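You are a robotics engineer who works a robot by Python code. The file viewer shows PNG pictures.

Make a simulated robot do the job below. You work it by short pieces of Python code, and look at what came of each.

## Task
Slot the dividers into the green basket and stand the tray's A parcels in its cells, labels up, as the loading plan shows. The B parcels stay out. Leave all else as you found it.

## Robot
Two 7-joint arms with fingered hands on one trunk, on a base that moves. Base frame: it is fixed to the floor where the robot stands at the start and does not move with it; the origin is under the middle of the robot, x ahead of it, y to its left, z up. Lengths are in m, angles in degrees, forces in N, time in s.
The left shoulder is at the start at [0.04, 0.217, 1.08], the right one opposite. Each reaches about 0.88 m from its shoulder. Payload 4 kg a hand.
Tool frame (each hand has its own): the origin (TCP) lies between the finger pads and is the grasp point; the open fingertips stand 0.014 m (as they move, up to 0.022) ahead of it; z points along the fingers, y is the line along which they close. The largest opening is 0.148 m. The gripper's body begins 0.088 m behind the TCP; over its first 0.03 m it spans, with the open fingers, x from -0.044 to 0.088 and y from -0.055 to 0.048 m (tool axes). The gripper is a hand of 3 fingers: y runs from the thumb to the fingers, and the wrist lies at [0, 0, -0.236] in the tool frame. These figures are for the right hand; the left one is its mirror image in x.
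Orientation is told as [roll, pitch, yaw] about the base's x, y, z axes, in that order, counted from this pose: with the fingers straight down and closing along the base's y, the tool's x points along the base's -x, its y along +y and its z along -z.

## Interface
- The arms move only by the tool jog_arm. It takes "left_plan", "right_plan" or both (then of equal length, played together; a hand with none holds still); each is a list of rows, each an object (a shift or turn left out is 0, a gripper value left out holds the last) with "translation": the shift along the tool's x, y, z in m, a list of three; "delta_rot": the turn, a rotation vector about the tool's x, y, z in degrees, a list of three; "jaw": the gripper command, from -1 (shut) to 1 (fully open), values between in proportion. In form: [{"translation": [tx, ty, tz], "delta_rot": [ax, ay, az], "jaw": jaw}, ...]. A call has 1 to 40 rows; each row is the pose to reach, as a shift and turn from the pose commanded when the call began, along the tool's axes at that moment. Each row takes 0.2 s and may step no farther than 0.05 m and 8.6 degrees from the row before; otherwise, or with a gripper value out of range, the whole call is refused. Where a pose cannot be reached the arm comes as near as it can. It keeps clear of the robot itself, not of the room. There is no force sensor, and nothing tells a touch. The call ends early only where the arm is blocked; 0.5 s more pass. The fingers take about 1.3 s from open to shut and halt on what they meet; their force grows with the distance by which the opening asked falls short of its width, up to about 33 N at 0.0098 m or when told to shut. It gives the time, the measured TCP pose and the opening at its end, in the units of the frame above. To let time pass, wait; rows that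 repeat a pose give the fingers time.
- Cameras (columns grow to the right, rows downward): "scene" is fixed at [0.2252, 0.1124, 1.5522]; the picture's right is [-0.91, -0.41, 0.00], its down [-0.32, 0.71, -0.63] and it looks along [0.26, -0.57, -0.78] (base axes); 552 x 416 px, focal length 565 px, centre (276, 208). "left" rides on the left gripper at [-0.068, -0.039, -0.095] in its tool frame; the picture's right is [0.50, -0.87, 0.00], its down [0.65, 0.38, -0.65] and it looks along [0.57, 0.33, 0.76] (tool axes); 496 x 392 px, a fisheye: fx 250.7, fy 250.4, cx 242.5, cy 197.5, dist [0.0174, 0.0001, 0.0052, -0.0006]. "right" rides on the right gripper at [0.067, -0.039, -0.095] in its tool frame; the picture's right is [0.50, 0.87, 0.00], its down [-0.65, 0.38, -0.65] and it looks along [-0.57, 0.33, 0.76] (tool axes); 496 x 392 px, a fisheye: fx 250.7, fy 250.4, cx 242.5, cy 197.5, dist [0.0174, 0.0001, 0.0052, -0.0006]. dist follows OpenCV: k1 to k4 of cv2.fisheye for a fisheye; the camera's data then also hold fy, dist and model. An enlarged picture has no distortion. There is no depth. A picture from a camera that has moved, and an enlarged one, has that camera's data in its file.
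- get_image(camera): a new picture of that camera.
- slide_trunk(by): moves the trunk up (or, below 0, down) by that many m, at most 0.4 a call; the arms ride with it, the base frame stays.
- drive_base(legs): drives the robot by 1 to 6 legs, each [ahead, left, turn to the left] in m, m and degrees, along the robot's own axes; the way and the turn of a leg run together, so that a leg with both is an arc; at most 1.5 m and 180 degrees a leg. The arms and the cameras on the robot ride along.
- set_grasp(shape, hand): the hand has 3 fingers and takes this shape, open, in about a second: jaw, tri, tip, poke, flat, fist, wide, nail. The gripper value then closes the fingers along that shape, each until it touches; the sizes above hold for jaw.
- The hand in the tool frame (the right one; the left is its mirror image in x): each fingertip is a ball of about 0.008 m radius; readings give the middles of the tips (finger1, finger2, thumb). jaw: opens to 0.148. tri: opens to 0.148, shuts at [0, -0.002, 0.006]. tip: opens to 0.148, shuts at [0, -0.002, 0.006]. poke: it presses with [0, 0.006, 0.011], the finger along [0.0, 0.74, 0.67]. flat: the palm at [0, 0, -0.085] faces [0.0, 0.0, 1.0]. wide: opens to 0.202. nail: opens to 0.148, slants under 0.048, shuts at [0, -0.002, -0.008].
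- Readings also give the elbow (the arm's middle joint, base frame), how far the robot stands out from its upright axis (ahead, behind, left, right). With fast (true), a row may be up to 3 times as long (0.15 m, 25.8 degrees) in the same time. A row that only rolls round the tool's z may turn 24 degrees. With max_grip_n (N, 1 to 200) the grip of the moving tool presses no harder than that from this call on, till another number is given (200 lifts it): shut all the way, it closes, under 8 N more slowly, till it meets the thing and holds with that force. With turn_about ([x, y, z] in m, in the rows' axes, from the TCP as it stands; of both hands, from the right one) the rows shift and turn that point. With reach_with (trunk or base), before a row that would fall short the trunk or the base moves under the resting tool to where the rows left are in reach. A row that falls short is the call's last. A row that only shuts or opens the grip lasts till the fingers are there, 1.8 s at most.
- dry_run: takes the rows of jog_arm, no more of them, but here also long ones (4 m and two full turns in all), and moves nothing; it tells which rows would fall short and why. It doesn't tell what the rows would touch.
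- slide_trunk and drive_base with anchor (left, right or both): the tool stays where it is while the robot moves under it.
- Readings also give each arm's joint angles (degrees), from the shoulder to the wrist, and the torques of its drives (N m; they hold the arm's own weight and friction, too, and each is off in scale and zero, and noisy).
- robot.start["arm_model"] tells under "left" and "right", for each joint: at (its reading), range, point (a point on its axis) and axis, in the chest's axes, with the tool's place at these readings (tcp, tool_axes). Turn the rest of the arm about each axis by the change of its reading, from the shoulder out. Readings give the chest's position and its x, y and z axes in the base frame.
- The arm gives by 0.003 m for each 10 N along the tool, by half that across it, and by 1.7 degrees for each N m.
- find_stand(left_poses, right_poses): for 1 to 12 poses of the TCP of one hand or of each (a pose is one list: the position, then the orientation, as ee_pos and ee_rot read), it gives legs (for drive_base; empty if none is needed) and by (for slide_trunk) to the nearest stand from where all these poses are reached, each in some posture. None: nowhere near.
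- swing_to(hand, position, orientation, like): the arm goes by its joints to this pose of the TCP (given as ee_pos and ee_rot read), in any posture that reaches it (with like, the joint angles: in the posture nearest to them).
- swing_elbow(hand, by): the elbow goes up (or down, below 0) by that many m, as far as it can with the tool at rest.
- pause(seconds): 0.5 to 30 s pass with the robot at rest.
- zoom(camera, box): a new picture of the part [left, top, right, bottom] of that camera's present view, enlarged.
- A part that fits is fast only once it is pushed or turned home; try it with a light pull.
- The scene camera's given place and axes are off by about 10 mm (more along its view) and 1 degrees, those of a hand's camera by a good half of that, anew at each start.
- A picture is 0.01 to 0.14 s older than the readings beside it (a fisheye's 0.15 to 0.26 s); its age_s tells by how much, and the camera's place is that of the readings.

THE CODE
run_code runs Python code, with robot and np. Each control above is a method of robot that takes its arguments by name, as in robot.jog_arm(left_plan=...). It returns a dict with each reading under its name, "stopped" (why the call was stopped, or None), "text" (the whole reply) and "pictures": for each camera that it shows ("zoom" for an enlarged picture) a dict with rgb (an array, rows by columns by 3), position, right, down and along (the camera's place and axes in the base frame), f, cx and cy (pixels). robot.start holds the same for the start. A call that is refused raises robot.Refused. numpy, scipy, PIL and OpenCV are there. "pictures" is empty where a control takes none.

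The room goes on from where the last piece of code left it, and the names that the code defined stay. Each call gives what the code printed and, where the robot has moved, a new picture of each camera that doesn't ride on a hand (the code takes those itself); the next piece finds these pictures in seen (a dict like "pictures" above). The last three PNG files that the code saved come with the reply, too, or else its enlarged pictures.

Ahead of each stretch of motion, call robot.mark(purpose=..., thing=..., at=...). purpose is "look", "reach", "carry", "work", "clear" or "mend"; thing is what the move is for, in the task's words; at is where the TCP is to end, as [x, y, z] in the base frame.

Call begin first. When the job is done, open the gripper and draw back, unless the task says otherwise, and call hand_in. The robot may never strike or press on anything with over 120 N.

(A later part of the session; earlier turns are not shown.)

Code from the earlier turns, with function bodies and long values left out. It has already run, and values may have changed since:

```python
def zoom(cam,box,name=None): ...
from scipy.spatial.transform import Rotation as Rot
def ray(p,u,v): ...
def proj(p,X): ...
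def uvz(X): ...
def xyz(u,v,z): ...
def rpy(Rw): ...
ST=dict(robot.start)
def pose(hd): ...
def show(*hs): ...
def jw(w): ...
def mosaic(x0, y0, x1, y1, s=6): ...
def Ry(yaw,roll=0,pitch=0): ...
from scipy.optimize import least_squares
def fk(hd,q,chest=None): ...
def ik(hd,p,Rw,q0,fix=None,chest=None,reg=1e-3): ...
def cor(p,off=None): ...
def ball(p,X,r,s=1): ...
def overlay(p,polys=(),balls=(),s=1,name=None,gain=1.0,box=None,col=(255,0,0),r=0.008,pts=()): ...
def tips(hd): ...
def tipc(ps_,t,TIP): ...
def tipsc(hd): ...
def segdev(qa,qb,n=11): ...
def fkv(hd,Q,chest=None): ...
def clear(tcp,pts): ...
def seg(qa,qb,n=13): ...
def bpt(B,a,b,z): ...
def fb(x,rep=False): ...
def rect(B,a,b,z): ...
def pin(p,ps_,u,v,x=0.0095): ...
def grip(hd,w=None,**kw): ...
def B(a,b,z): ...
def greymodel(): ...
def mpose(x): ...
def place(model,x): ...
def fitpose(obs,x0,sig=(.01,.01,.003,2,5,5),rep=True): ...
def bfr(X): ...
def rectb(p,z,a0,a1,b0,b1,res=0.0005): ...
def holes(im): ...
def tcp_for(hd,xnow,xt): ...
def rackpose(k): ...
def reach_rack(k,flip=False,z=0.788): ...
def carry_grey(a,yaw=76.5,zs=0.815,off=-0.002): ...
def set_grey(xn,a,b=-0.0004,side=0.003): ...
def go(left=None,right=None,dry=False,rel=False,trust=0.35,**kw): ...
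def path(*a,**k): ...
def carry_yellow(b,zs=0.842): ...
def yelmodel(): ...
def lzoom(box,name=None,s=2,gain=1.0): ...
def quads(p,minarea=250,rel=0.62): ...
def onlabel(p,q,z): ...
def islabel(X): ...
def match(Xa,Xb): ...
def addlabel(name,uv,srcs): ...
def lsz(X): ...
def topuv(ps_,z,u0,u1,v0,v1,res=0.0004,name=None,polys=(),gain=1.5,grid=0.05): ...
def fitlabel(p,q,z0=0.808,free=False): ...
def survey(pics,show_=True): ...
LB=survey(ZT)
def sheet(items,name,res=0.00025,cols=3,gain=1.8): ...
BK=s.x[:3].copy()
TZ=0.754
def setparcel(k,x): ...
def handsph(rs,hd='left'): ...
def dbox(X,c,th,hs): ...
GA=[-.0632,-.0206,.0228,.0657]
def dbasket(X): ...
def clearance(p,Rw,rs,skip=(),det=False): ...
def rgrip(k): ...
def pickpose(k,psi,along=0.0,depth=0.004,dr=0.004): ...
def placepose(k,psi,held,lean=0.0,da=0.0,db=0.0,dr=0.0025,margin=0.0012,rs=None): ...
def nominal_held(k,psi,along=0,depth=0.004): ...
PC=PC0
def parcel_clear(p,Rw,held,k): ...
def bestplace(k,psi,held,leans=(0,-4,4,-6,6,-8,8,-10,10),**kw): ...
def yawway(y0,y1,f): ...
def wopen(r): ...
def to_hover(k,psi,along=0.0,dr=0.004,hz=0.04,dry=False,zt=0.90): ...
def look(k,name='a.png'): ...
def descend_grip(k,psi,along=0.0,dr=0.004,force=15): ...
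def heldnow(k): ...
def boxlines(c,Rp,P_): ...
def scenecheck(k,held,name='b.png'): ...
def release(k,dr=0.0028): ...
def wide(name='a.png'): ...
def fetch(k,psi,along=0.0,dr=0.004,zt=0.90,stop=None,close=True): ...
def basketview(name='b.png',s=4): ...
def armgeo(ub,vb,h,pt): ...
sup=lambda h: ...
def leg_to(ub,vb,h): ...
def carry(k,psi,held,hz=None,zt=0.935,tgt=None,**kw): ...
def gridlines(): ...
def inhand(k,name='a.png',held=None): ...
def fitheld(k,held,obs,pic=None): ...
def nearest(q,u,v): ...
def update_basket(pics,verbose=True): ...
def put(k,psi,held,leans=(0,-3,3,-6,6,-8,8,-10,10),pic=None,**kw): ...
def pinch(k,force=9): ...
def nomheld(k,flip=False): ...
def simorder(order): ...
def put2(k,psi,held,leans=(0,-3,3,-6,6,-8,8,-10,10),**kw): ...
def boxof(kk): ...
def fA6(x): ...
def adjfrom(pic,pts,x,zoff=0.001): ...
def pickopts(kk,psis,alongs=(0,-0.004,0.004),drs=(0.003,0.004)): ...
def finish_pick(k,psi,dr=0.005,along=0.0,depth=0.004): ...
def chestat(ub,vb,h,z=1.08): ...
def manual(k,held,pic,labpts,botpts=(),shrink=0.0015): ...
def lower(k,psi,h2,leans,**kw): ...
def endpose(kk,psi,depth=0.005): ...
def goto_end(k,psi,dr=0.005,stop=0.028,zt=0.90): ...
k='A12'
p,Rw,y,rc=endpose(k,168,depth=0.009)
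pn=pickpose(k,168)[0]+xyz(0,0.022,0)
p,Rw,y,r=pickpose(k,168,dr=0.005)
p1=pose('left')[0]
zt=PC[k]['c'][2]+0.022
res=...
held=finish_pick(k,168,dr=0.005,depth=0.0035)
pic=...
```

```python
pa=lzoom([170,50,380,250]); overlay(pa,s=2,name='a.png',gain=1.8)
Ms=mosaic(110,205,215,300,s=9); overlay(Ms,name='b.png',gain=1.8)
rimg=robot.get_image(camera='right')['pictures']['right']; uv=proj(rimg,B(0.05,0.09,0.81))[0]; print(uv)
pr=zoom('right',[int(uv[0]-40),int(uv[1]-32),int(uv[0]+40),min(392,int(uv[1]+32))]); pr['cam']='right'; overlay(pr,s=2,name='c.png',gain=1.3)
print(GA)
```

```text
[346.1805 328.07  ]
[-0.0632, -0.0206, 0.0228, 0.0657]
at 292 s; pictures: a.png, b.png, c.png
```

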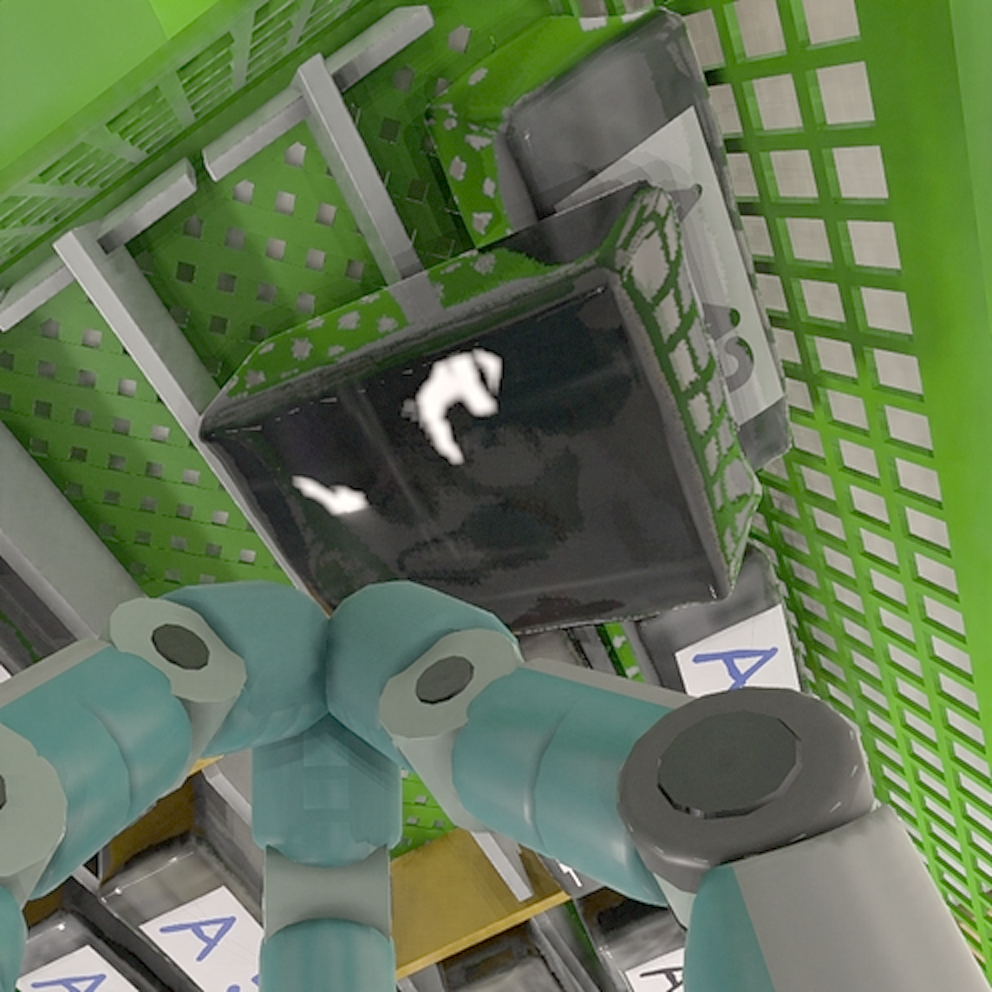

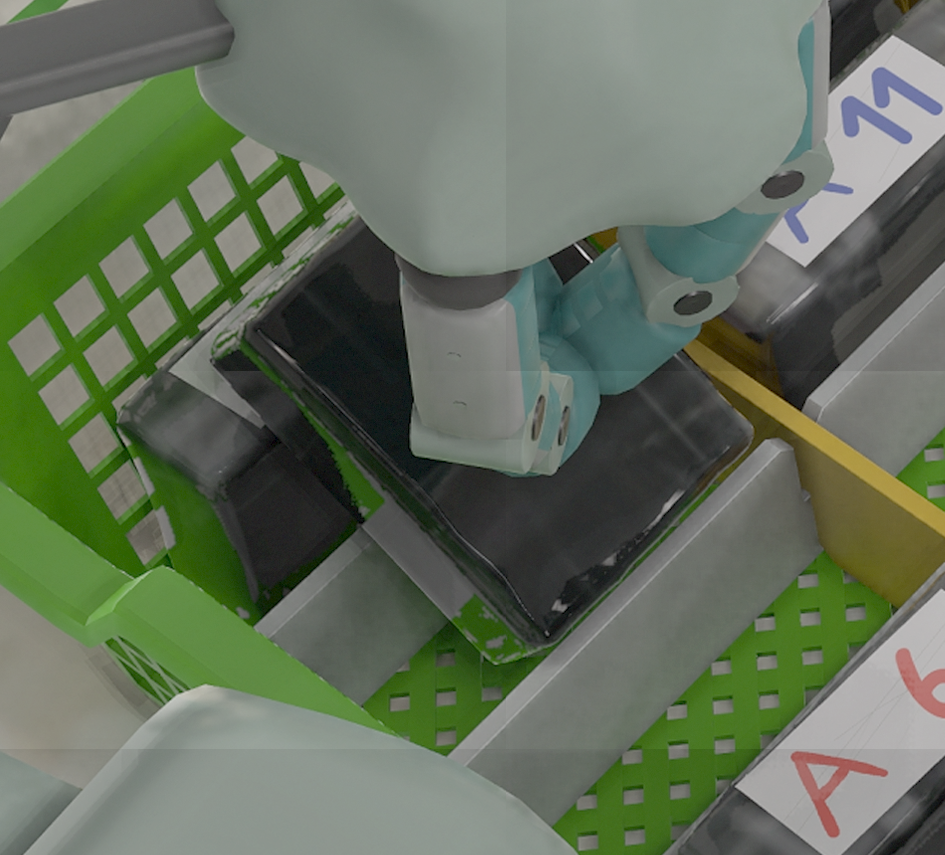

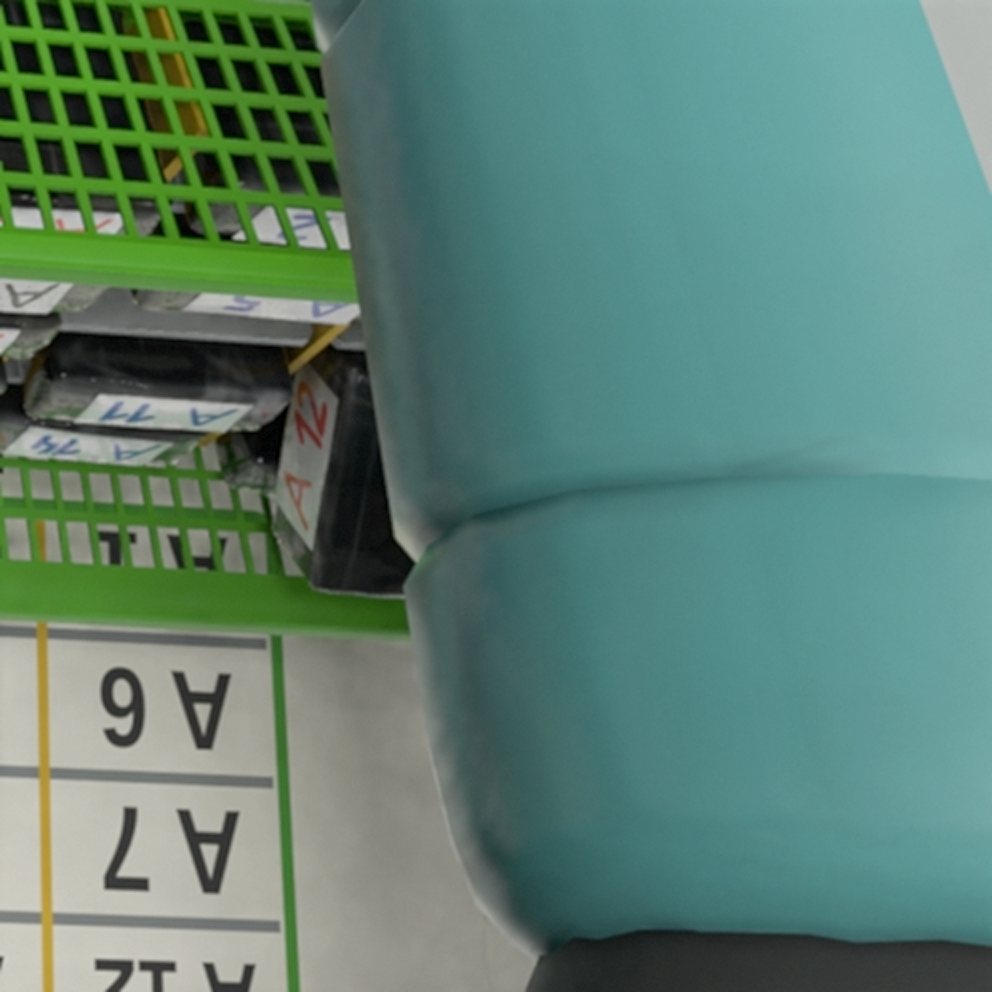

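```python
k='A12'; P_=PC[k]; L_,W_,H_=0.074,0.028,0.0605
Rb=Rot.from_euler('z',BK[2]).as_matrix()
# parcel frame: x long axis (towards the high end), z towards the label, y = z cross x
def R0f(t): 
    x=np.array([np.cos(t),0,np.sin(t)]); z=np.array([0,-1.,0]); return Rb@np.c_[x,np.cross(z,x),z]
print(R0f(0.6))
sh=0.0012
def cn(x,y,z): return np.array([x*(L_/2-sh),y*(W_/2-sh),z*(H_/2-sh)])
# y=+1 is the upper large face here
OBS=[(pa,200/2,432/2,cn(-1,1,-1)),(pa,612/2,268/2,cn(1,1,-1)),(pa,728/2,598/2,cn(1,1,1)),(pa,660/2,188/2,cn(1,-1,-1)),(pa,760/2,490/2,cn(1,-1,1)),(pa,262/2,340/2,cn(-1,-1,-1)),
     (Ms,243,335,cn(1,1,-1)),(Ms,548,645,cn(-1,1,-1)),(Ms,755,432,cn(-1,1,1)),(Ms,210,355,cn(1,-1,-1)),(Ms,497,665,cn(-1,-1,-1))]
def fitbox(OBS,c0,R0):
    ob=[(cor(q),u,v,m) for q,u,v,m in OBS]
    def f(x):
        Rr=Rot.from_rotvec(x[3:]).as_matrix()@R0; r=[]
        for q,u,v,m in ob:
            X=x[:3]+Rr@m; r+=list((proj(q,X)[0]-[u,v])*np.linalg.norm(X-q['position'])/q['f']*1000)
        return r
    s=least_squares(f,np.r_[c0,0,0,0],x_scale=[.001]*3+[.02]*3); print(np.round(s.fun,1)); return s.x[:3],Rot.from_rotvec(s.x[3:]).as_matrix()@R0
c12,R12=fitbox(OBS,B(0.06,0.09,0.815),R0f(0.6)); print(bfr(c12),Rb.T@R12)
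def bl(c,R): return boxlines(c+R[:,2]*H_/2,R,dict(L=L_,W=W_,H=H_))
overlay(pa,s=2,name='a.png',gain=1.8,polys=bl(c12,R12)); overlay(Ms,name='b.png',gain=1.8,polys=bl(c12,R12)); overlay(pr,s=2,name='c.png',gain=1.3,polys=bl(c12,R12))
for x in(1,-1):
    for y in(1,-1):
        for z in(1,-1): print(x,y,z,bfr(c12+R12@np.array([x*L_/2,y*W_/2,z*H_/2])))
```

```text
[[ 0.8063 -0.5516 -0.2134]
 [-0.1761  0.1205 -0.977 ]
 [ 0.5646  0.8253  0.    ]]
[ 1.3 -0.7  0.2  1.5  1.4  0.7 -2.  -1.8 -1.2  1.3  0.2  0.3  1.6 -0.2 -2.4 -1.   0.4 -1.5  0.3  2.5 -1.6  0.3]
[0.0588 0.0823 0.8088] [[ 0.8309 -0.5557  0.0265]
 [-0.0062 -0.0569 -0.9984]
 [ 0.5563  0.8294 -0.0508]]
1 1 1 [0.0826 0.0511 0.8395]
1 1 -1 [0.081  0.1115 0.8425]
1 -1 1 [0.0981 0.0527 0.8162]
1 -1 -1 [0.0965 0.1131 0.8193]
-1 1 1 [0.0211 0.0516 0.7983]
-1 1 -1 [0.0195 0.112  0.8014]
-1 -1 1 [0.0366 0.0531 0.7751]
-1 -1 -1 [0.035  0.1135 0.7781]
at 292 s; pictures: a.png, b.png, c.png
```

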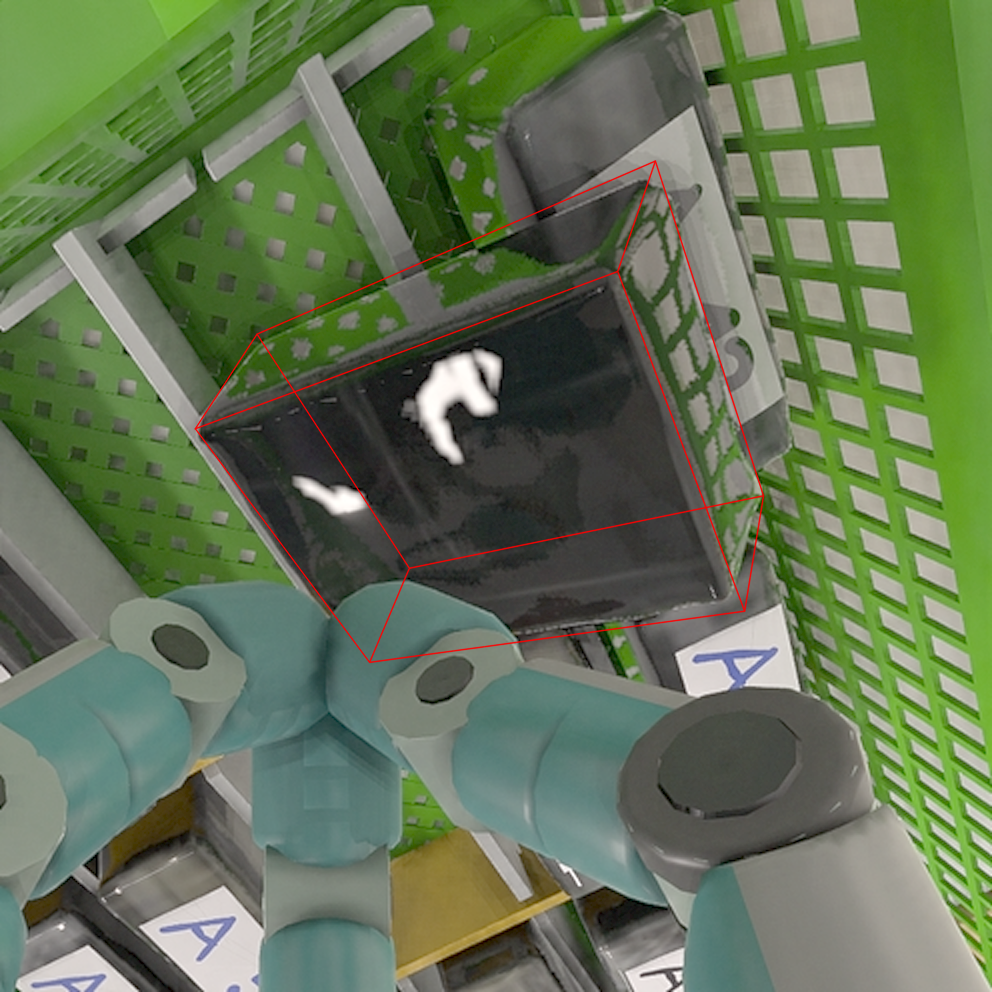

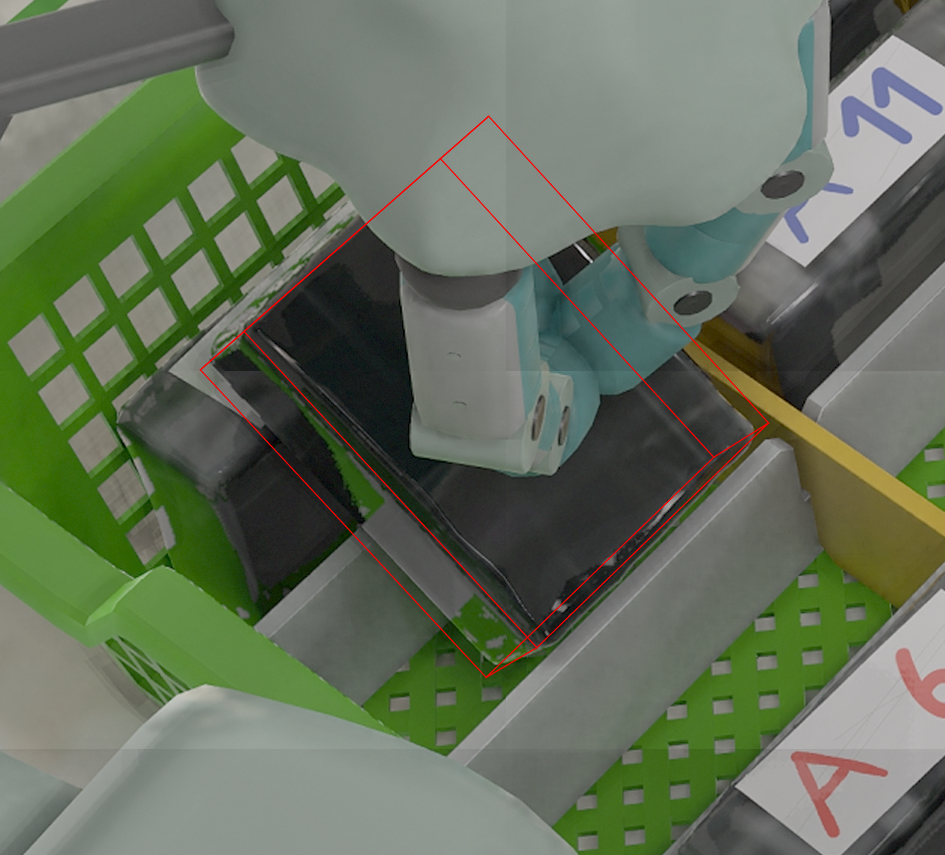

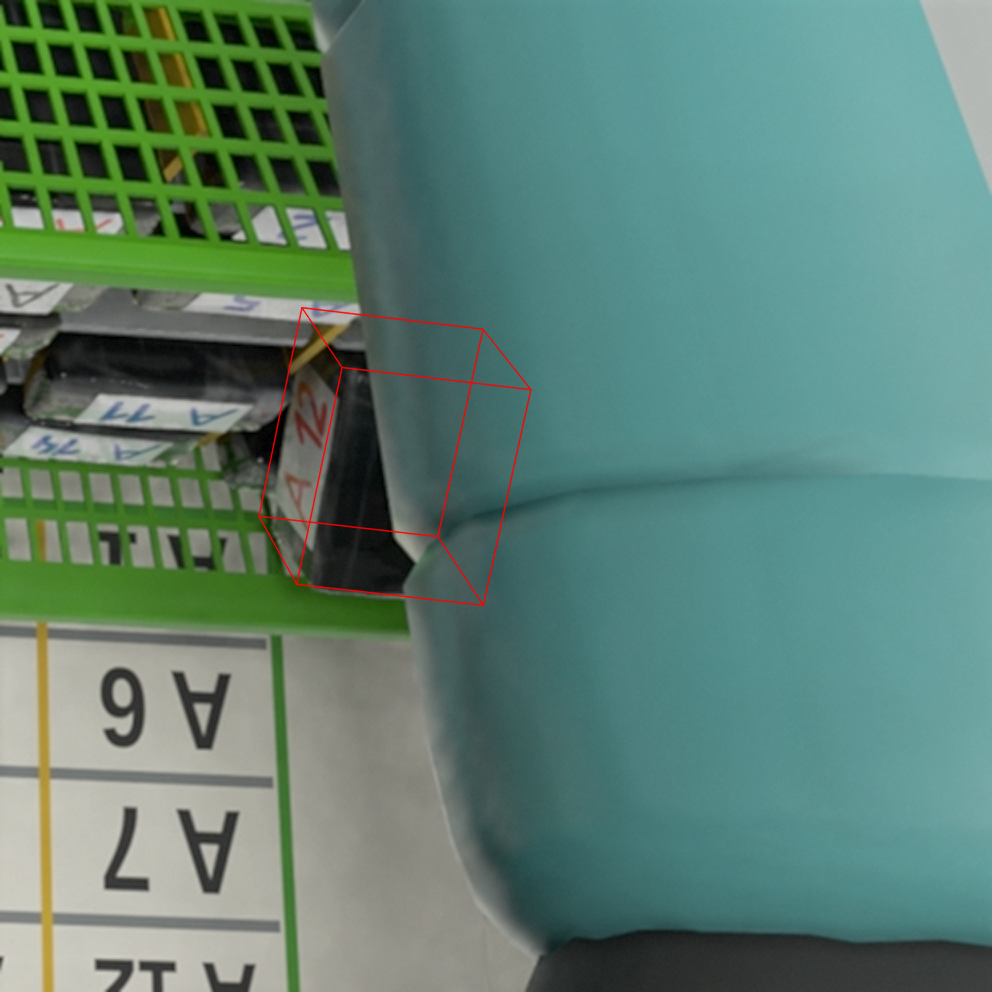

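```python
def dboxR(X,c,R,hs):
    Y=(X-c)@R; q=np.abs(Y)-hs
    return np.linalg.norm(np.maximum(q,0),axis=1)+np.minimum(q.max(1),0)
HS=np.array([L_,W_,H_])/2
def clear2(p,Rw,rs,c,R):
    s_=handsph(rs); X=s_[:,:3]@Rw.T+p
    return clearance(p,Rw,rs,('A12',),True)+[('A12',round(float((dboxR(X,c,R,HS)-s_[:,3]).min()),4)),('floor',round(float((X[:,2]-s_[:,3]).min()-TZ),4))]
rcH=(H_/2+0.0103)/0.866-0.0023
eid=np.array([np.cos(np.radians(150)),np.sin(np.radians(150)),0]); mP=-eid*(rcH+0.0023)/2+[0,0,0.004]
def pinchpose(s,t,lean):
    Rl=Rb@Rot.from_euler('y',lean,degrees=True).as_matrix()@Rb.T
    Rw=Rl@Ry(137.7); ax=Rw@np.array([np.cos(np.radians(60)),np.sin(np.radians(60)),0]); z=R12[:,2]*np.sign(R12[:,2]@ax)
    Rw=Rot.align_vectors([z],[ax])[0].as_matrix()@Rw
    return c12+R12@np.array([s,t,0])-Rw@mP,Rw
for s in(0.020,0.023):
  for t in(0.0,0.002):
    for lean in(0,15,22):
        p,Rw=pinchpose(s,t,lean); print(s,t,lean,bfr(p+Rw@mP),clear2(p,Rw,rcH+0.006,c12,R12),clearance(p,Rw,rcH,('A12',),True)[0])
overlay(pa,s=2,name='a.png',gain=1.8,polys=boxof('A13')); overlay(Ms,name='b.png',gain=1.8,polys=boxof('A13')+boxof('A11'))
```

```text
0.02 0.0 0 [0.0754 0.0822 0.8199] [('A13', -0.0002), ('A14', 0.0003), ('A11', 0.0116), ('A12', 0.0052), ('floor', 0.0533)] ('A13', -0.0007)
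0.02 0.0 15 [0.0754 0.0822 0.8199] [('A13', -0.0009), ('A14', -0.0003), ('A11', 0.0114), ('A12', 0.0052), ('floor', 0.0525)] ('A13', -0.0007)
0.02 0.0 22 [0.0754 0.0822 0.8199] [('A13', -0.0013), ('A14', -0.0006), ('A11', 0.0112), ('A12', 0.0052), ('floor', 0.0522)] ('A13', -0.0007)
0.02 0.002 0 [0.0743 0.0821 0.8216] [('A13', 0.0014), ('A14', 0.0018), ('A11', 0.0111), ('A12', 0.0052), ('floor', 0.055)] ('A13', 0.001)
0.02 0.002 15 [0.0743 0.0821 0.8216] [('A13', 0.0007), ('A14', 0.0011), ('A11', 0.0107), ('A12', 0.0052), ('floor', 0.0542)] ('A13', 0.001)
0.02 0.002 22 [0.0743 0.0821 0.8216] [('A13', 0.0003), ('A14', 0.0008), ('A11', 0.0105), ('A12', 0.0052), ('floor', 0.0539)] ('A13', 0.001)
0.023 0.0 0 [0.0779 0.0822 0.8216] [('A13', 0.0015), ('A14', 0.0018), ('A11', 0.0145), ('A12', 0.0052), ('floor', 0.055)] ('A13', 0.001)
0.023 0.0 15 [0.0779 0.0822 0.8216] [('A13', 0.0007), ('A14', 0.0011), ('yellow', 0.0139), ('A12', 0.0052), ('floor', 0.0542)] ('A13', 0.001)
0.023 0.0 22 [0.0779 0.0822 0.8216] [('A13', 0.0004), ('A14', 0.0008), ('basket', 0.0125), ('A12', 0.0052), ('floor', 0.0539)] ('A13', 0.001)
0.023 0.002 0 [0.0768 0.0821 0.8233] [('A13', 0.0031), ('A14', 0.0033), ('A11', 0.014), ('A12', 0.0052), ('floor', 0.0566)] ('A13', 0.0027)
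0.023 0.002 15 [0.0768 0.0821 0.8233] [('A13', 0.0023), ('A14', 0.0026), ('A11', 0.0136), ('A12', 0.0052), ('floor', 0.0559)] ('A13', 0.0027)
0.023 0.002 22 [0.0768 0.0821 0.8233] [('A13', 0.002), ('A14', 0.0023), ('A11', 0.0134), ('A12', 0.0052), ('floor', 0.0555)] ('A13', 0.0027)
at 292 s; pictures: a.png, b.png
```

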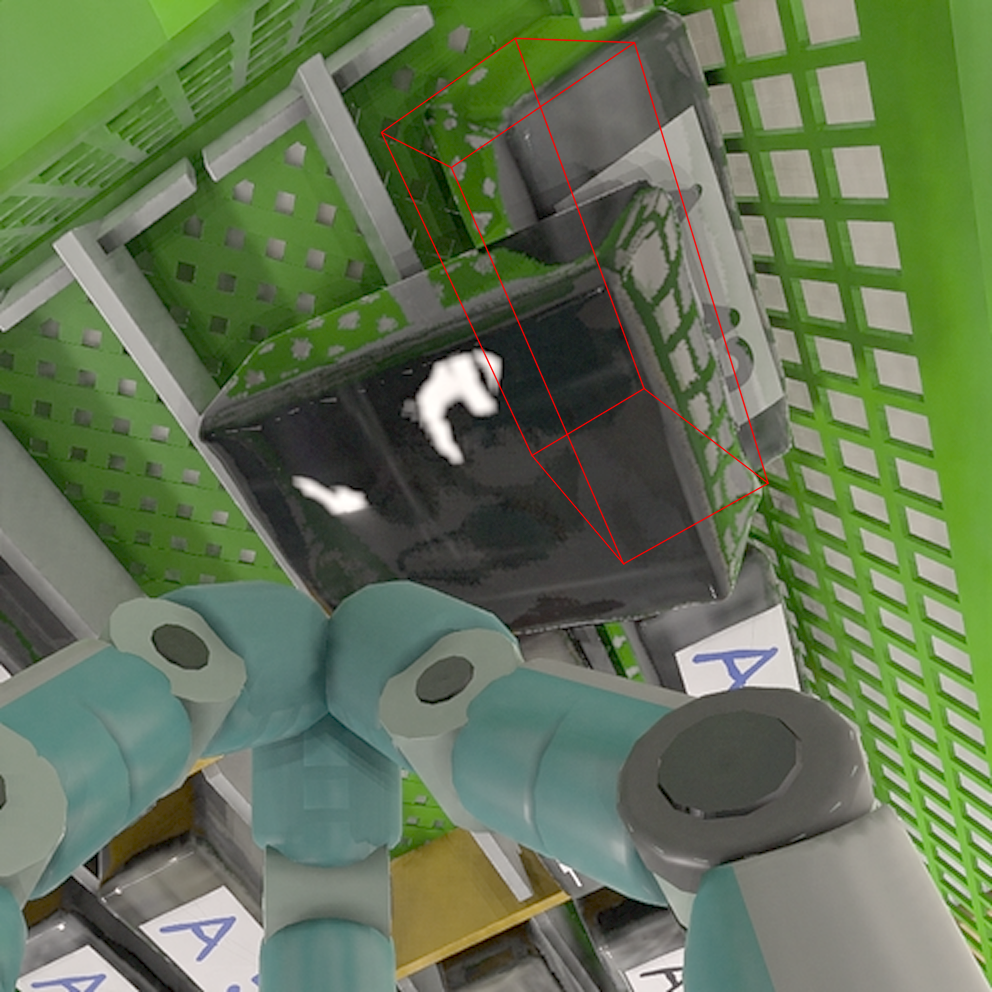

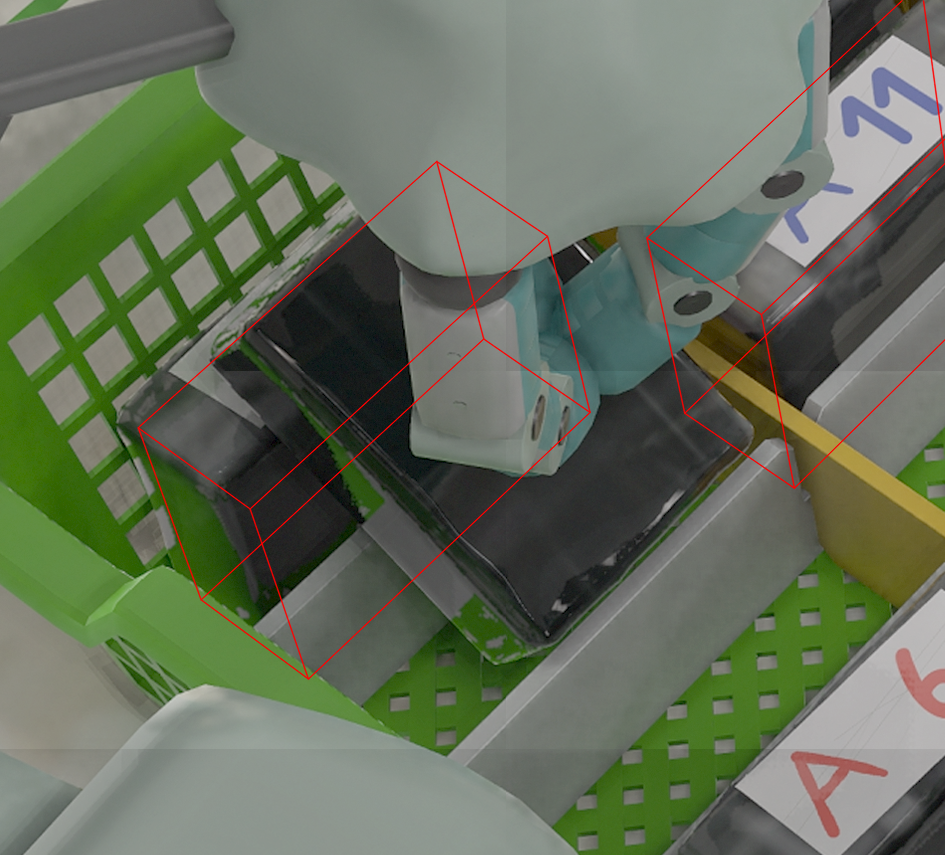

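```python
PC['A13']['c']=B(0.094,0.090,0.8104)
def rowsof(ps_):
    p0,R0=pose('left'); return [dict(translation=list(map(float,R0.T@(p-p0))),delta_rot=list(map(float,np.degrees(Rot.from_matrix(R0.T@R).as_rotvec())))) for p,R in ps_]
U_=xyz(1,0,0); V_=xyz(0,1,0); Z_=np.array([0,0,1.])
def rot(ax,deg): return Rot.from_rotvec(np.array(ax)*np.radians(deg)).as_matrix()
pP,RP=pinchpose(0.022,0.0015,22); print(clear2(pP,RP,rcH+0.006,c12,R12),rpy(RP))
hc,hR=RP.T@(c12-pP),RP.T@R12
REnd=np.c_[Z_,np.cross(-V_,Z_),-V_]; cEnd=xyz(0.785,0.19,TZ+L_/2)
RS=REnd@hR.T; pS=cEnd-RS@hc; print('stand',uvz(pS),rpy(RS),clear2(pS,RS,[rcH+0.006]*3,cEnd,REnd))
r12=(W_+0.01615)/1.5
RG=rot(U_,45)@Ry(77.7); gpt=cEnd+Z_*0.004+V_*(-0.004); pG=gpt+RG[:,1]*0.009-RG[:,2]*0.006; print('regrip',uvz(pG),uvz(-RG[:,2]),clear2(pG,RG,r12+0.006,cEnd,REnd))
RUp=rot(U_,-90)@REnd; cUp=xyz(0.785,0.17,TZ+H_/2); RH=rot(U_,-90)@RG; pH=cUp+rot(U_,-90)@(pG-cEnd); print('upright',uvz(pH),RUp[:,2],clear2(pH,RH,r12+0.006,cUp,RUp))
seq=[(pP+[0,0,.05],RP),(pP,RP),(pP+[0,0,.11],RP),(xyz(0.72,0.05,0.93),Ry(137.7)),(pS+[0,0,.06],RS),(pS,RS),(pS+[0,0,.08],RS),(pG+[0,0,.09],Ry(100)),(pG-RG[:,2]*.06,RG),(pG,RG),((pG+pH)/2+[0,0,.03],Ry(77.7)),(pH,RH),(pH-RH[:,2]*.06,RH)]
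print(robot.dry_run(left_plan=rowsof(seq))['text'])
q=np.array(ST['left_joints'] if 'left_joints' in ST else [74.7,67.9,-69.3,139.7,-142.0,129.0,76.8])
for p,R in seq:
    q,e,pts=ik('left',p,R,q,reg=0.01); print(round(e,1),np.round(q),'elbow',np.round(uvz(pts[3]),3),'wrist',np.round(uvz(pts[5]),3))
```

```text
[('A14', 0.0014), ('A13', 0.003), ('A11', 0.0126), ('A12', 0.0052), ('floor', 0.0546)] [  8.7642 -20.4166 138.1819]
stand [0.7619 0.19   0.8032] [-18.7585  29.1175 132.7872] [('B7', 0.0335), ('A15', 0.0446), ('B12', 0.0828), ('A12', 0.0052), ('floor', 0.0059)]
regrip [0.776  0.1818 0.7992] [-0.     -0.7071  0.7071] [('A15', 0.0063), ('B4', 0.0418), ('B12', 0.0629), ('A12', 0.0036), ('floor', 0.009)]
upright [0.776  0.1782 0.7925] [-0. -0.  1.] [('B7', 0.0169), ('A7', 0.0366), ('B12', 0.0374), ('A12', 0.0036), ('floor', 0.0023)]
every row is in reach
left fingertips at the last pose, as now bent (base frame): [[0.804, 0.049, 0.825], [0.802, 0.041, 0.833], [0.814, 0.044, 0.829]]
0.0 [  64.   67.  -54.  108. -122.  133.  109.] elbow [0.705 0.126 1.039] wrist [ 0.735 -0.144  1.103]
0.0 [  57.   67.  -54.  107. -122.  125.  111.] elbow [0.7   0.131 1.018] wrist [ 0.735 -0.144  1.053]
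0.0 [  75.   67.  -57.  106. -123.  143.  106.] elbow [0.71  0.117 1.068] wrist [ 0.735 -0.144  1.163]
0.0 [  77.  101.  -65.  121. -124.  123.   92.] elbow [0.618 0.305 1.117] wrist [0.72  0.05  1.166]
0.0 [  96.  132. -100.  135. -151.   85.   97.] elbow [0.453 0.407 1.065] wrist [0.629 0.19  1.058]
0.0 [ 102.  132. -115.  132. -160.   79.  102.] elbow [0.453 0.403 1.035] wrist [0.629 0.19  0.998]
0.0 [  96.  132.  -95.  135. -149.   88.   95.] elbow [0.454 0.407 1.069] wrist [0.629 0.19  1.078]
0.0 [  81.  114.  -80.  105. -122.  111.   31.] elbow [0.558 0.357 1.118] wrist [0.776 0.182 1.125]
0.0 [ -39.  120.   -6.  105. -118.  100.   46.] elbow [0.687 0.137 1.216] wrist [ 0.776 -0.027  1.008]
0.0 [ -40.  114.   -9.  104. -123.   96.   49.] elbow [0.689 0.163 1.186] wrist [0.776 0.015 0.966]
0.0 [ 19. 119. -64. 105. -80.  54.  23.] elbow [0.594 0.284 1.246] wrist [0.776 0.18  1.062]
0.0 [  79.  116. -115.   81.  -43.   69.  -37.] elbow [0.541 0.369 1.107] wrist [0.776 0.345 0.959]
0.0 [  74.  119. -108.   76.  -46.   80.  -41.] elbow [0.526 0.376 1.127] wrist [0.776 0.387 1.002]
at 292 s; pictures: scene
```

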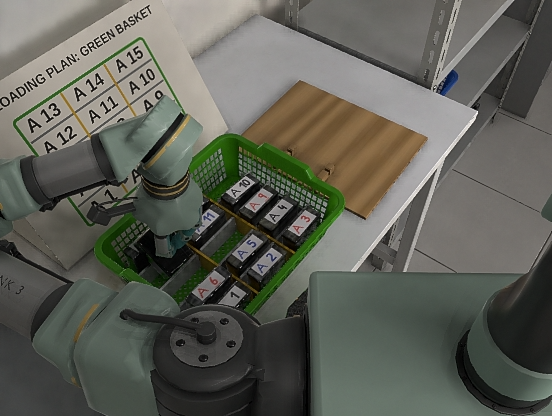

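```python
eid=np.array([np.cos(np.radians(30)),np.sin(np.radians(30)),0]); mP=-eid*(rcH+0.0023)/2+[0,0,0.004]
def pinchpose(s,t,lean):
    Rl=Rb@Rot.from_euler('y',lean,degrees=True).as_matrix()@Rb.T
    Rw=Rl@Ry(17.7); ax=Rw@np.array([np.cos(np.radians(120)),np.sin(np.radians(120)),0]); z=R12[:,2]*np.sign(R12[:,2]@ax)
    Rw=Rot.align_vectors([z],[ax])[0].as_matrix()@Rw
    return c12+R12@np.array([s,t,0])-Rw@mP,Rw
def elbowmax(p,R):
    sh=fk('left',[0]*7)[2][1]; w=p-R[:,2]*0.236; d=w-sh; D=np.linalg.norm(d); d/=D
    ca=(D*D+.366**2-.283**2)/(2*D*.366); ca=np.clip(ca,-1,1); dv=d@V_
    return round(float(sh@V_+.366*(ca*dv+np.sqrt(1-ca*ca)*np.sqrt(1-dv*dv))),3),round(float(D),3)
pP,RP=pinchpose(0.022,0.0017,20); print(clear2(pP,RP,rcH+0.006,c12,R12),rpy(RP),'camera',uvz(pP+RP@[-.074,-.043,-.103]))
hc,hR=RP.T@(c12-pP),RP.T@R12
REnd=np.c_[Z_,np.cross(U_,Z_),U_]; cEnd=xyz(0.69,0.15,TZ+L_/2)
RS=REnd@hR.T; pS=cEnd-RS@hc; print('stand',uvz(pS),rpy(RS),uvz(-RS[:,2]),clear2(pS,RS,[rcH+0.006]*3,cEnd,REnd))
th1=42
RG=rot(V_,th1)@Ry(-12.3); gpt=cEnd+Z_*0.008+U_*0.004; pG=gpt+RG[:,1]*0.009-RG[:,2]*0.006; print('regrip',uvz(pG),uvz(-RG[:,2]),clear2(pG,RG,r12+0.006,cEnd,REnd))
T=rot(Z_,90)@rot(V_,-90); RUp=T@REnd; cUp=xyz(0.71,0.145,TZ+H_/2); RH=T@RG; pH=cUp+T@(pG-cEnd); print('upright',uvz(pH),RUp[:,2],uvz(-RH[:,2]),clear2(pH,RH,r12+0.006,cUp,RUp))
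seq=[(pP+[0,0,.05],RP),(pP,RP),(pP+[0,0,.11],RP),(xyz(0.70,0.03,0.93),Ry(60)),(pS+[0,0,.06],RS),(pS,RS),(pS+[0,0,.08],RS),(pG+[0,0,.10],Ry(45)),(pG-RG[:,2]*.06,RG),(pG,RG),((pG+pH)/2+[0,0,.03],Ry(32)),(pH,RH),(pH-RH[:,2]*.06,RH),(cUp+[0,0,.07],Ry(77.7))]
print(robot.dry_run(left_plan=rowsof(seq))['text'])
q=np.array([74.7,67.9,-69.3,139.7,-142.0,129.0,76.8])
for p,R in seq:
    q,e,pts=ik('left',p,R,q,reg=0.01); print(round(e,1),np.round(q),'elbow',np.round(uvz(pts[3]),3),'wrist',np.round(uvz(pts[5]),3),elbowmax(p,R))
```

```text
[('A14', 0.0016), ('A13', 0.0033), ('A11', 0.0126), ('A12', 0.0052), ('floor', 0.0548)] [12.8675 15.6581 21.4872] camera [ 0.7613 -0.1364  0.9017]
stand [0.69   0.127  0.8024] [-20.0903 -30.7509 113.2774] [-0.     -0.5904  0.8071] [('A15', 0.0451), ('basket', 0.0666), ('grey', 0.1128), ('A12', 0.0052), ('floor', 0.0037)]
regrip [0.698  0.159  0.8035] [0.6691 0.     0.7431] [('A15', 0.0133), ('B4', 0.0389), ('A8', 0.0492), ('A12', 0.0036), ('floor', 0.0143)]
upright [0.701  0.1325 0.7923] [0. 0. 1.] [-0.     -0.7431  0.6691] [('A15', 0.0035), ('basket', 0.0429), ('grey', 0.0941), ('A12', 0.0036), ('floor', 0.001)]
every row is in reach
left fingertips at the last pose, as now bent (base frame): [[0.724, -0.005, 0.845], [0.722, -0.015, 0.845], [0.734, -0.012, 0.846]]
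0.0 [  76.   69.  -70.  109. -115.  123.   -5.] elbow [0.708 0.131 1.066] wrist [ 0.726 -0.145  1.105] (0.137, 0.427)
0.0 [  69.   69.  -70.  109. -115.  115.   -3.] elbow [0.705 0.134 1.047] wrist [ 0.726 -0.145  1.055] (0.137, 0.429)
0.0 [  85.   68.  -70.  108. -115.  133.   -9.] elbow [0.71  0.124 1.092] wrist [ 0.726 -0.145  1.165] (0.137, 0.433)
0.0 [  88.   98.  -73.  125. -127.  127.   18.] elbow [0.63  0.293 1.104] wrist [0.7   0.03  1.166] (0.3, 0.358)
0.0 [  40.   93.  -50.  127. -164.  158.   50.] elbow [0.654 0.261 1.103] wrist [ 0.69  -0.012  1.053] (0.267, 0.349)
0.0 [  34.   90.  -55.  124. -157.  140.   66.] elbow [0.66  0.251 1.082] wrist [ 0.69  -0.012  0.993] (0.265, 0.362)
0.0 [  25.   95.  -34.  127. -163.  160.   48.] elbow [0.653 0.261 1.118] wrist [ 0.69  -0.012  1.073] (0.268, 0.348)
0.0 [  74.  121.  -74.  123. -115.  106.   -9.] elbow [0.522 0.376 1.148] wrist [0.698 0.159 1.139] (0.379, 0.366)
0.0 [  58.   94.  -76.   71. -117.  143. -115.] elbow [0.649 0.268 1.097] wrist [0.896 0.159 1.023] (0.276, 0.56)
0.0 [  58.   97.  -86.   82. -100.  121.  -99.] elbow [0.638 0.283 1.103] wrist [0.856 0.159 0.979] (0.3, 0.529)
0.0 [  88.  117.  -95.  124. -124.  101.  -16.] elbow [0.538 0.371 1.097] wrist [0.7   0.146 1.064] (0.373, 0.362)
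0.0 [  85.   82. -114.  117. -164.  148.   32.] elbow [0.684 0.207 1.075] wrist [ 0.701 -0.043  0.95 ] (0.234, 0.392)
0.0 [  98.   76. -120.  117. -164.  159.   27.] elbow [0.698 0.172 1.094] wrist [ 0.701 -0.087  0.99 ] (0.194, 0.393)
0.0 [ 121.  119. -106.  122. -148.  137.    6.] elbow [0.544 0.355 1.01 ] wrist [0.71  0.145 1.09 ] (0.37, 0.371)
at 292 s; pictures: scene
```

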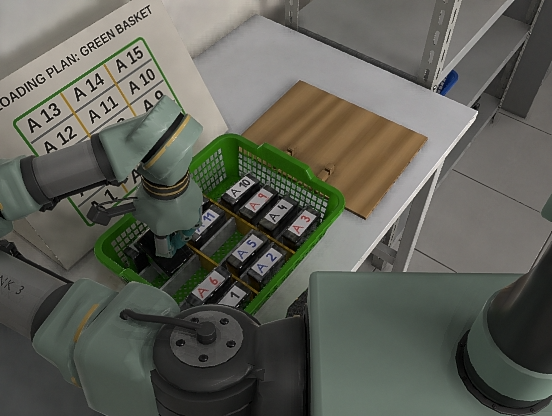

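```python
def recplan(lam=30,lean=26,left=3,th1=45,th2=28,S1=(0.69,0.145),S2=(0.70,0.15),dyaw=90):
    pP,RP=pinchpose(0.022,0.0019,lean); hc,hR=RP.T@(c12-pP),RP.T@R12
    n=rot(Z_,lam)@U_; t=np.cross(Z_,n)
    REnd=np.c_[Z_,np.cross(n,Z_),n]; cEnd=xyz(*S1,TZ+L_/2)
    RS=rot(n,-left)@REnd@hR.T; pS=cEnd-RS@hc
    RG=rot(t,th1)@Ry(-12.3+lam); gpt=cEnd+Z_*0.008+n*0.004; pG=gpt+RG[:,1]*0.009-RG[:,2]*0.006
    T=rot(Z_,dyaw)@rot(t,-(th1+th2)); RUp=T@REnd; low=min((RUp@(HS*[x,y,z]))[2] for x in(1,-1) for y in(1,-1) for z in(1,-1))
    cUp=xyz(*S2,TZ-low); RH=T@RG; pH=cUp+T@(pG-cEnd)
    print('pinch',clear2(pP,RP,rcH+0.006,c12,R12),'camera',uvz(pP+RP@[-.074,-.043,-.103]))
    print('stand',uvz(-RS[:,2]),clear2(pS,RS,[rcH+0.006]*3,cEnd,REnd)); print('regrip',clear2(pG,RG,r12+0.006,cEnd,REnd)); print('upright',RUp[:,2],uvz(-RH[:,2]),clear2(pH,RH,r12+0.006,cUp,RUp))
    seq=[(pP+[0,0,.05],RP),(pP,RP),(pP+[0,0,.11],RP),(xyz(0.70,0.03,0.93),Ry(17.7+45+lam/2)),(pS+[0,0,.06],RS),(pS,RS),(pS+[0,0,.08],RS),(pG+[0,0,.09]+n*.03,Ry(45+lam)),(pG-RG[:,2]*.06,RG),(pG,RG),((pG+pH)/2+[0,0,.03],Ry(-12.3+lam+dyaw*.6)),(pH,RH),(pH-RH[:,2]*.05,RH),(cUp+[0,0,.05],Ry(-12.3+lam+dyaw))]
    print(robot.dry_run(left_plan=rowsof(seq))['text'].split('\n')[0])
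    q=np.array([74.7,67.9,-69.3,139.7,-142.0,129.0,76.8])
    for p,R in seq:
        q,e,pts=ik('left',p,R,q,reg=0.01); print(round(e,1),np.round(q),'elbow',np.round(uvz(pts[3]),3),'wrist',np.round(uvz(pts[5]),3),elbowmax(p,R))
recplan()
pr2=zoom('right',[300,320,380,392]); pr2['cam']='right'; overlay(pr2,s=2,name='a.png',gain=1.2)
Mb=mosaic(20,130,160,260,s=6); overlay(Mb,name='b.png',gain=1.2)
pl_=lzoom([330,20,496,260]); overlay(pl_,s=2,name='c.png',gain=1.3)
```

```text
pinch [('A14', 0.0015), ('A13', 0.0032), ('basket', 0.0117), ('A12', 0.0052), ('floor', 0.0547)] camera [ 0.7689 -0.1356  0.8915]
stand [ 0.2284 -0.3957  0.8895] [('A15', 0.0065), ('basket', 0.0968), ('B7', 0.1004), ('A12', 0.0052), ('floor', 0.0139)]
regrip [('A15', 0.0313), ('B12', 0.0468), ('B7', 0.0522), ('A12', 0.0036), ('floor', 0.013)]
upright [-0.0889  0.2785  0.9563] [ 0.2347 -0.4066  0.8829] [('A15', 0.0411), ('basket', 0.104), ('B7', 0.1119), ('A12', 0.0036), ('floor', 0.022)]
every row is in reach
0.0 [  74.   69.  -68.  104. -111.  125.  -10.] elbow [0.708 0.13  1.062] wrist [ 0.75  -0.144  1.098] (0.136, 0.448)
0.0 [  67.   69.  -69.  104. -111.  117.   -9.] elbow [0.705 0.132 1.043] wrist [ 0.75  -0.144  1.048] (0.135, 0.45)
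0.0 [  83.   68.  -69.  103. -112.  135.  -13.] elbow [0.71  0.123 1.086] wrist [ 0.75  -0.144  1.158] (0.135, 0.452)
0.0 [  88.   98.  -73.  125. -127.  128.   36.] elbow [0.63  0.293 1.104] wrist [0.7   0.03  1.166] (0.3, 0.358)
0.0 [  78.   97.  -83.  114. -144.  146.   74.] elbow [0.637 0.284 1.101] wrist [0.756 0.032 1.076] (0.287, 0.407)
0.0 [  75.   95.  -92.  112. -134.  126.   87.] elbow [0.644 0.276 1.093] wrist [0.756 0.032 1.016] (0.284, 0.414)
0.0 [  71.   97.  -73.  114. -146.  151.   69.] elbow [0.637 0.284 1.107] wrist [0.756 0.032 1.096] (0.287, 0.406)
0.0 [  88.  119.  -82.  118. -126.  117.   11.] elbow [0.529 0.376 1.103] wrist [0.719 0.172 1.129] (0.377, 0.388)
0.0 [  83.  102. -103.   68.  -96.  131.  -91.] elbow [0.611 0.313 1.093] wrist [0.874 0.261 1.012] (0.32, 0.569)
0.0 [  89.  105. -114.   80.  -87.  114.  -78.] elbow [0.597 0.327 1.083] wrist [0.837 0.24  0.97 ] (0.336, 0.536)
0.0 [ 108.  119. -103.  125. -136.  119.   13.] elbow [0.53  0.371 1.041] wrist [0.695 0.147 1.07 ] (0.376, 0.357)
0.0 [ 101.   97. -116.  113. -141.  132.   52.] elbow [0.635 0.287 1.078] wrist [0.752 0.042 1.013] (0.292, 0.411)
0.0 [ 102.   94. -108.  112. -147.  147.   43.] elbow [0.646 0.273 1.085] wrist [0.764 0.021 1.057] (0.276, 0.417)
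0.0 [ 117.  120. -105.  124. -144.  131.   40.] elbow [0.532 0.364 1.015] wrist [0.7   0.15  1.079] (0.375, 0.363)
at 292 s; pictures: scene, a.png, b.png, c.png
```

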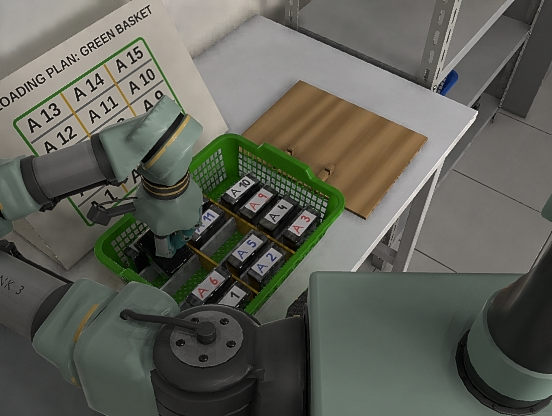

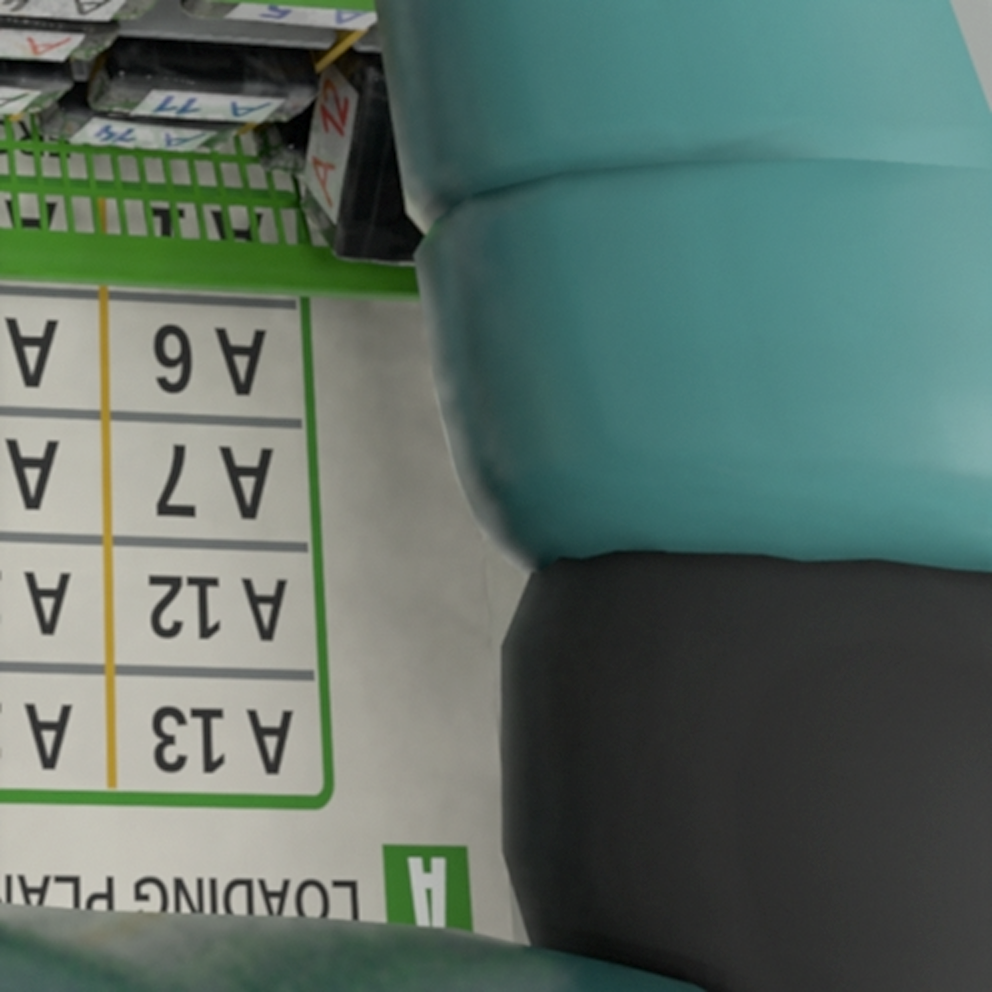

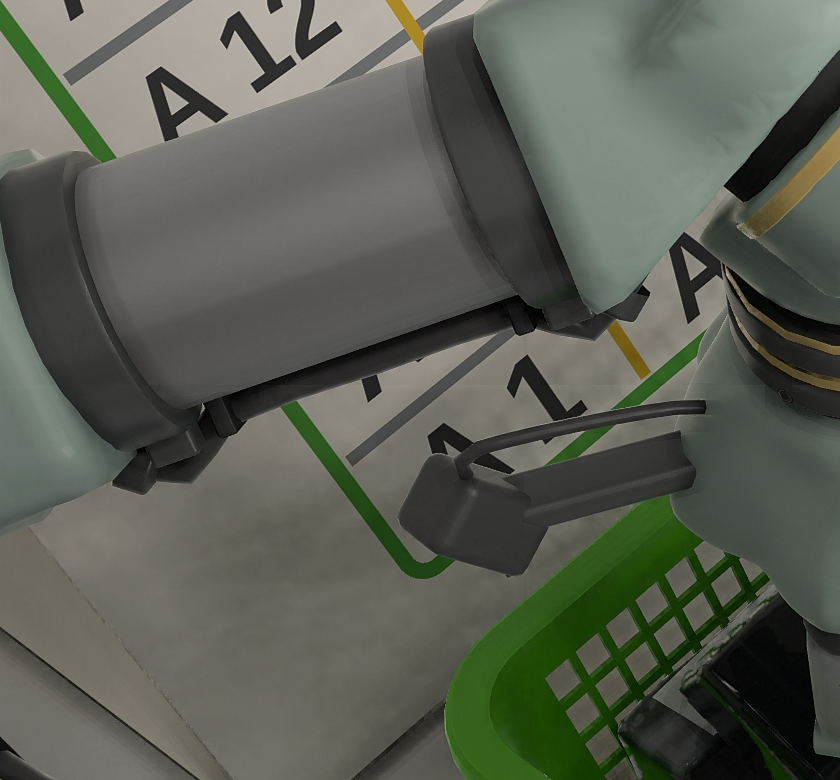

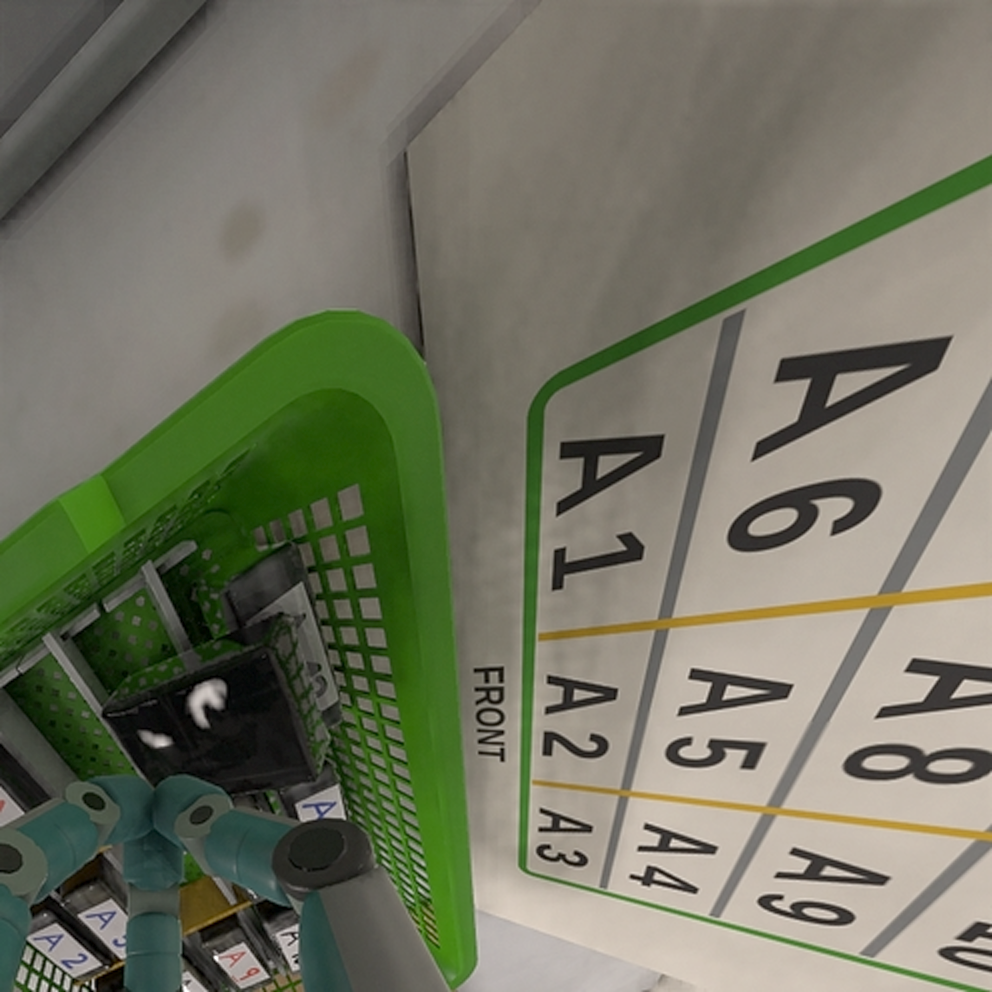

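```python
def tri2(obs):
    A=np.zeros((3,3)); b=np.zeros(3)
    for q,u,v in obs:
        q=cor(q); d=np.array(ray(q,u,v)); d=d.reshape(-1)[-3:]; d/=np.linalg.norm(d); Pm=np.eye(3)-np.outer(d,d); A+=Pm; b+=Pm@q['position']
    return np.linalg.solve(A,b)
X1=tri2([(Mb,349,462),(pl_,735/2,315/2),(pr2,296/2,304/2)]); X2=tri2([(Mb,647,376),(pl_,540/2,637/2)]); X3=tri2([(Mb,66,80),(pr2,313/2,676/2)])
print(uvz(X1),uvz(X2),uvz(X3))
```

```text
[ 0.818  -0.1048  0.8172] [ 0.7991 -0.1914  0.787 ] [ 0.8826 -0.1038  0.9282]
at 292 s; pictures: none, as the robot has not moved
```

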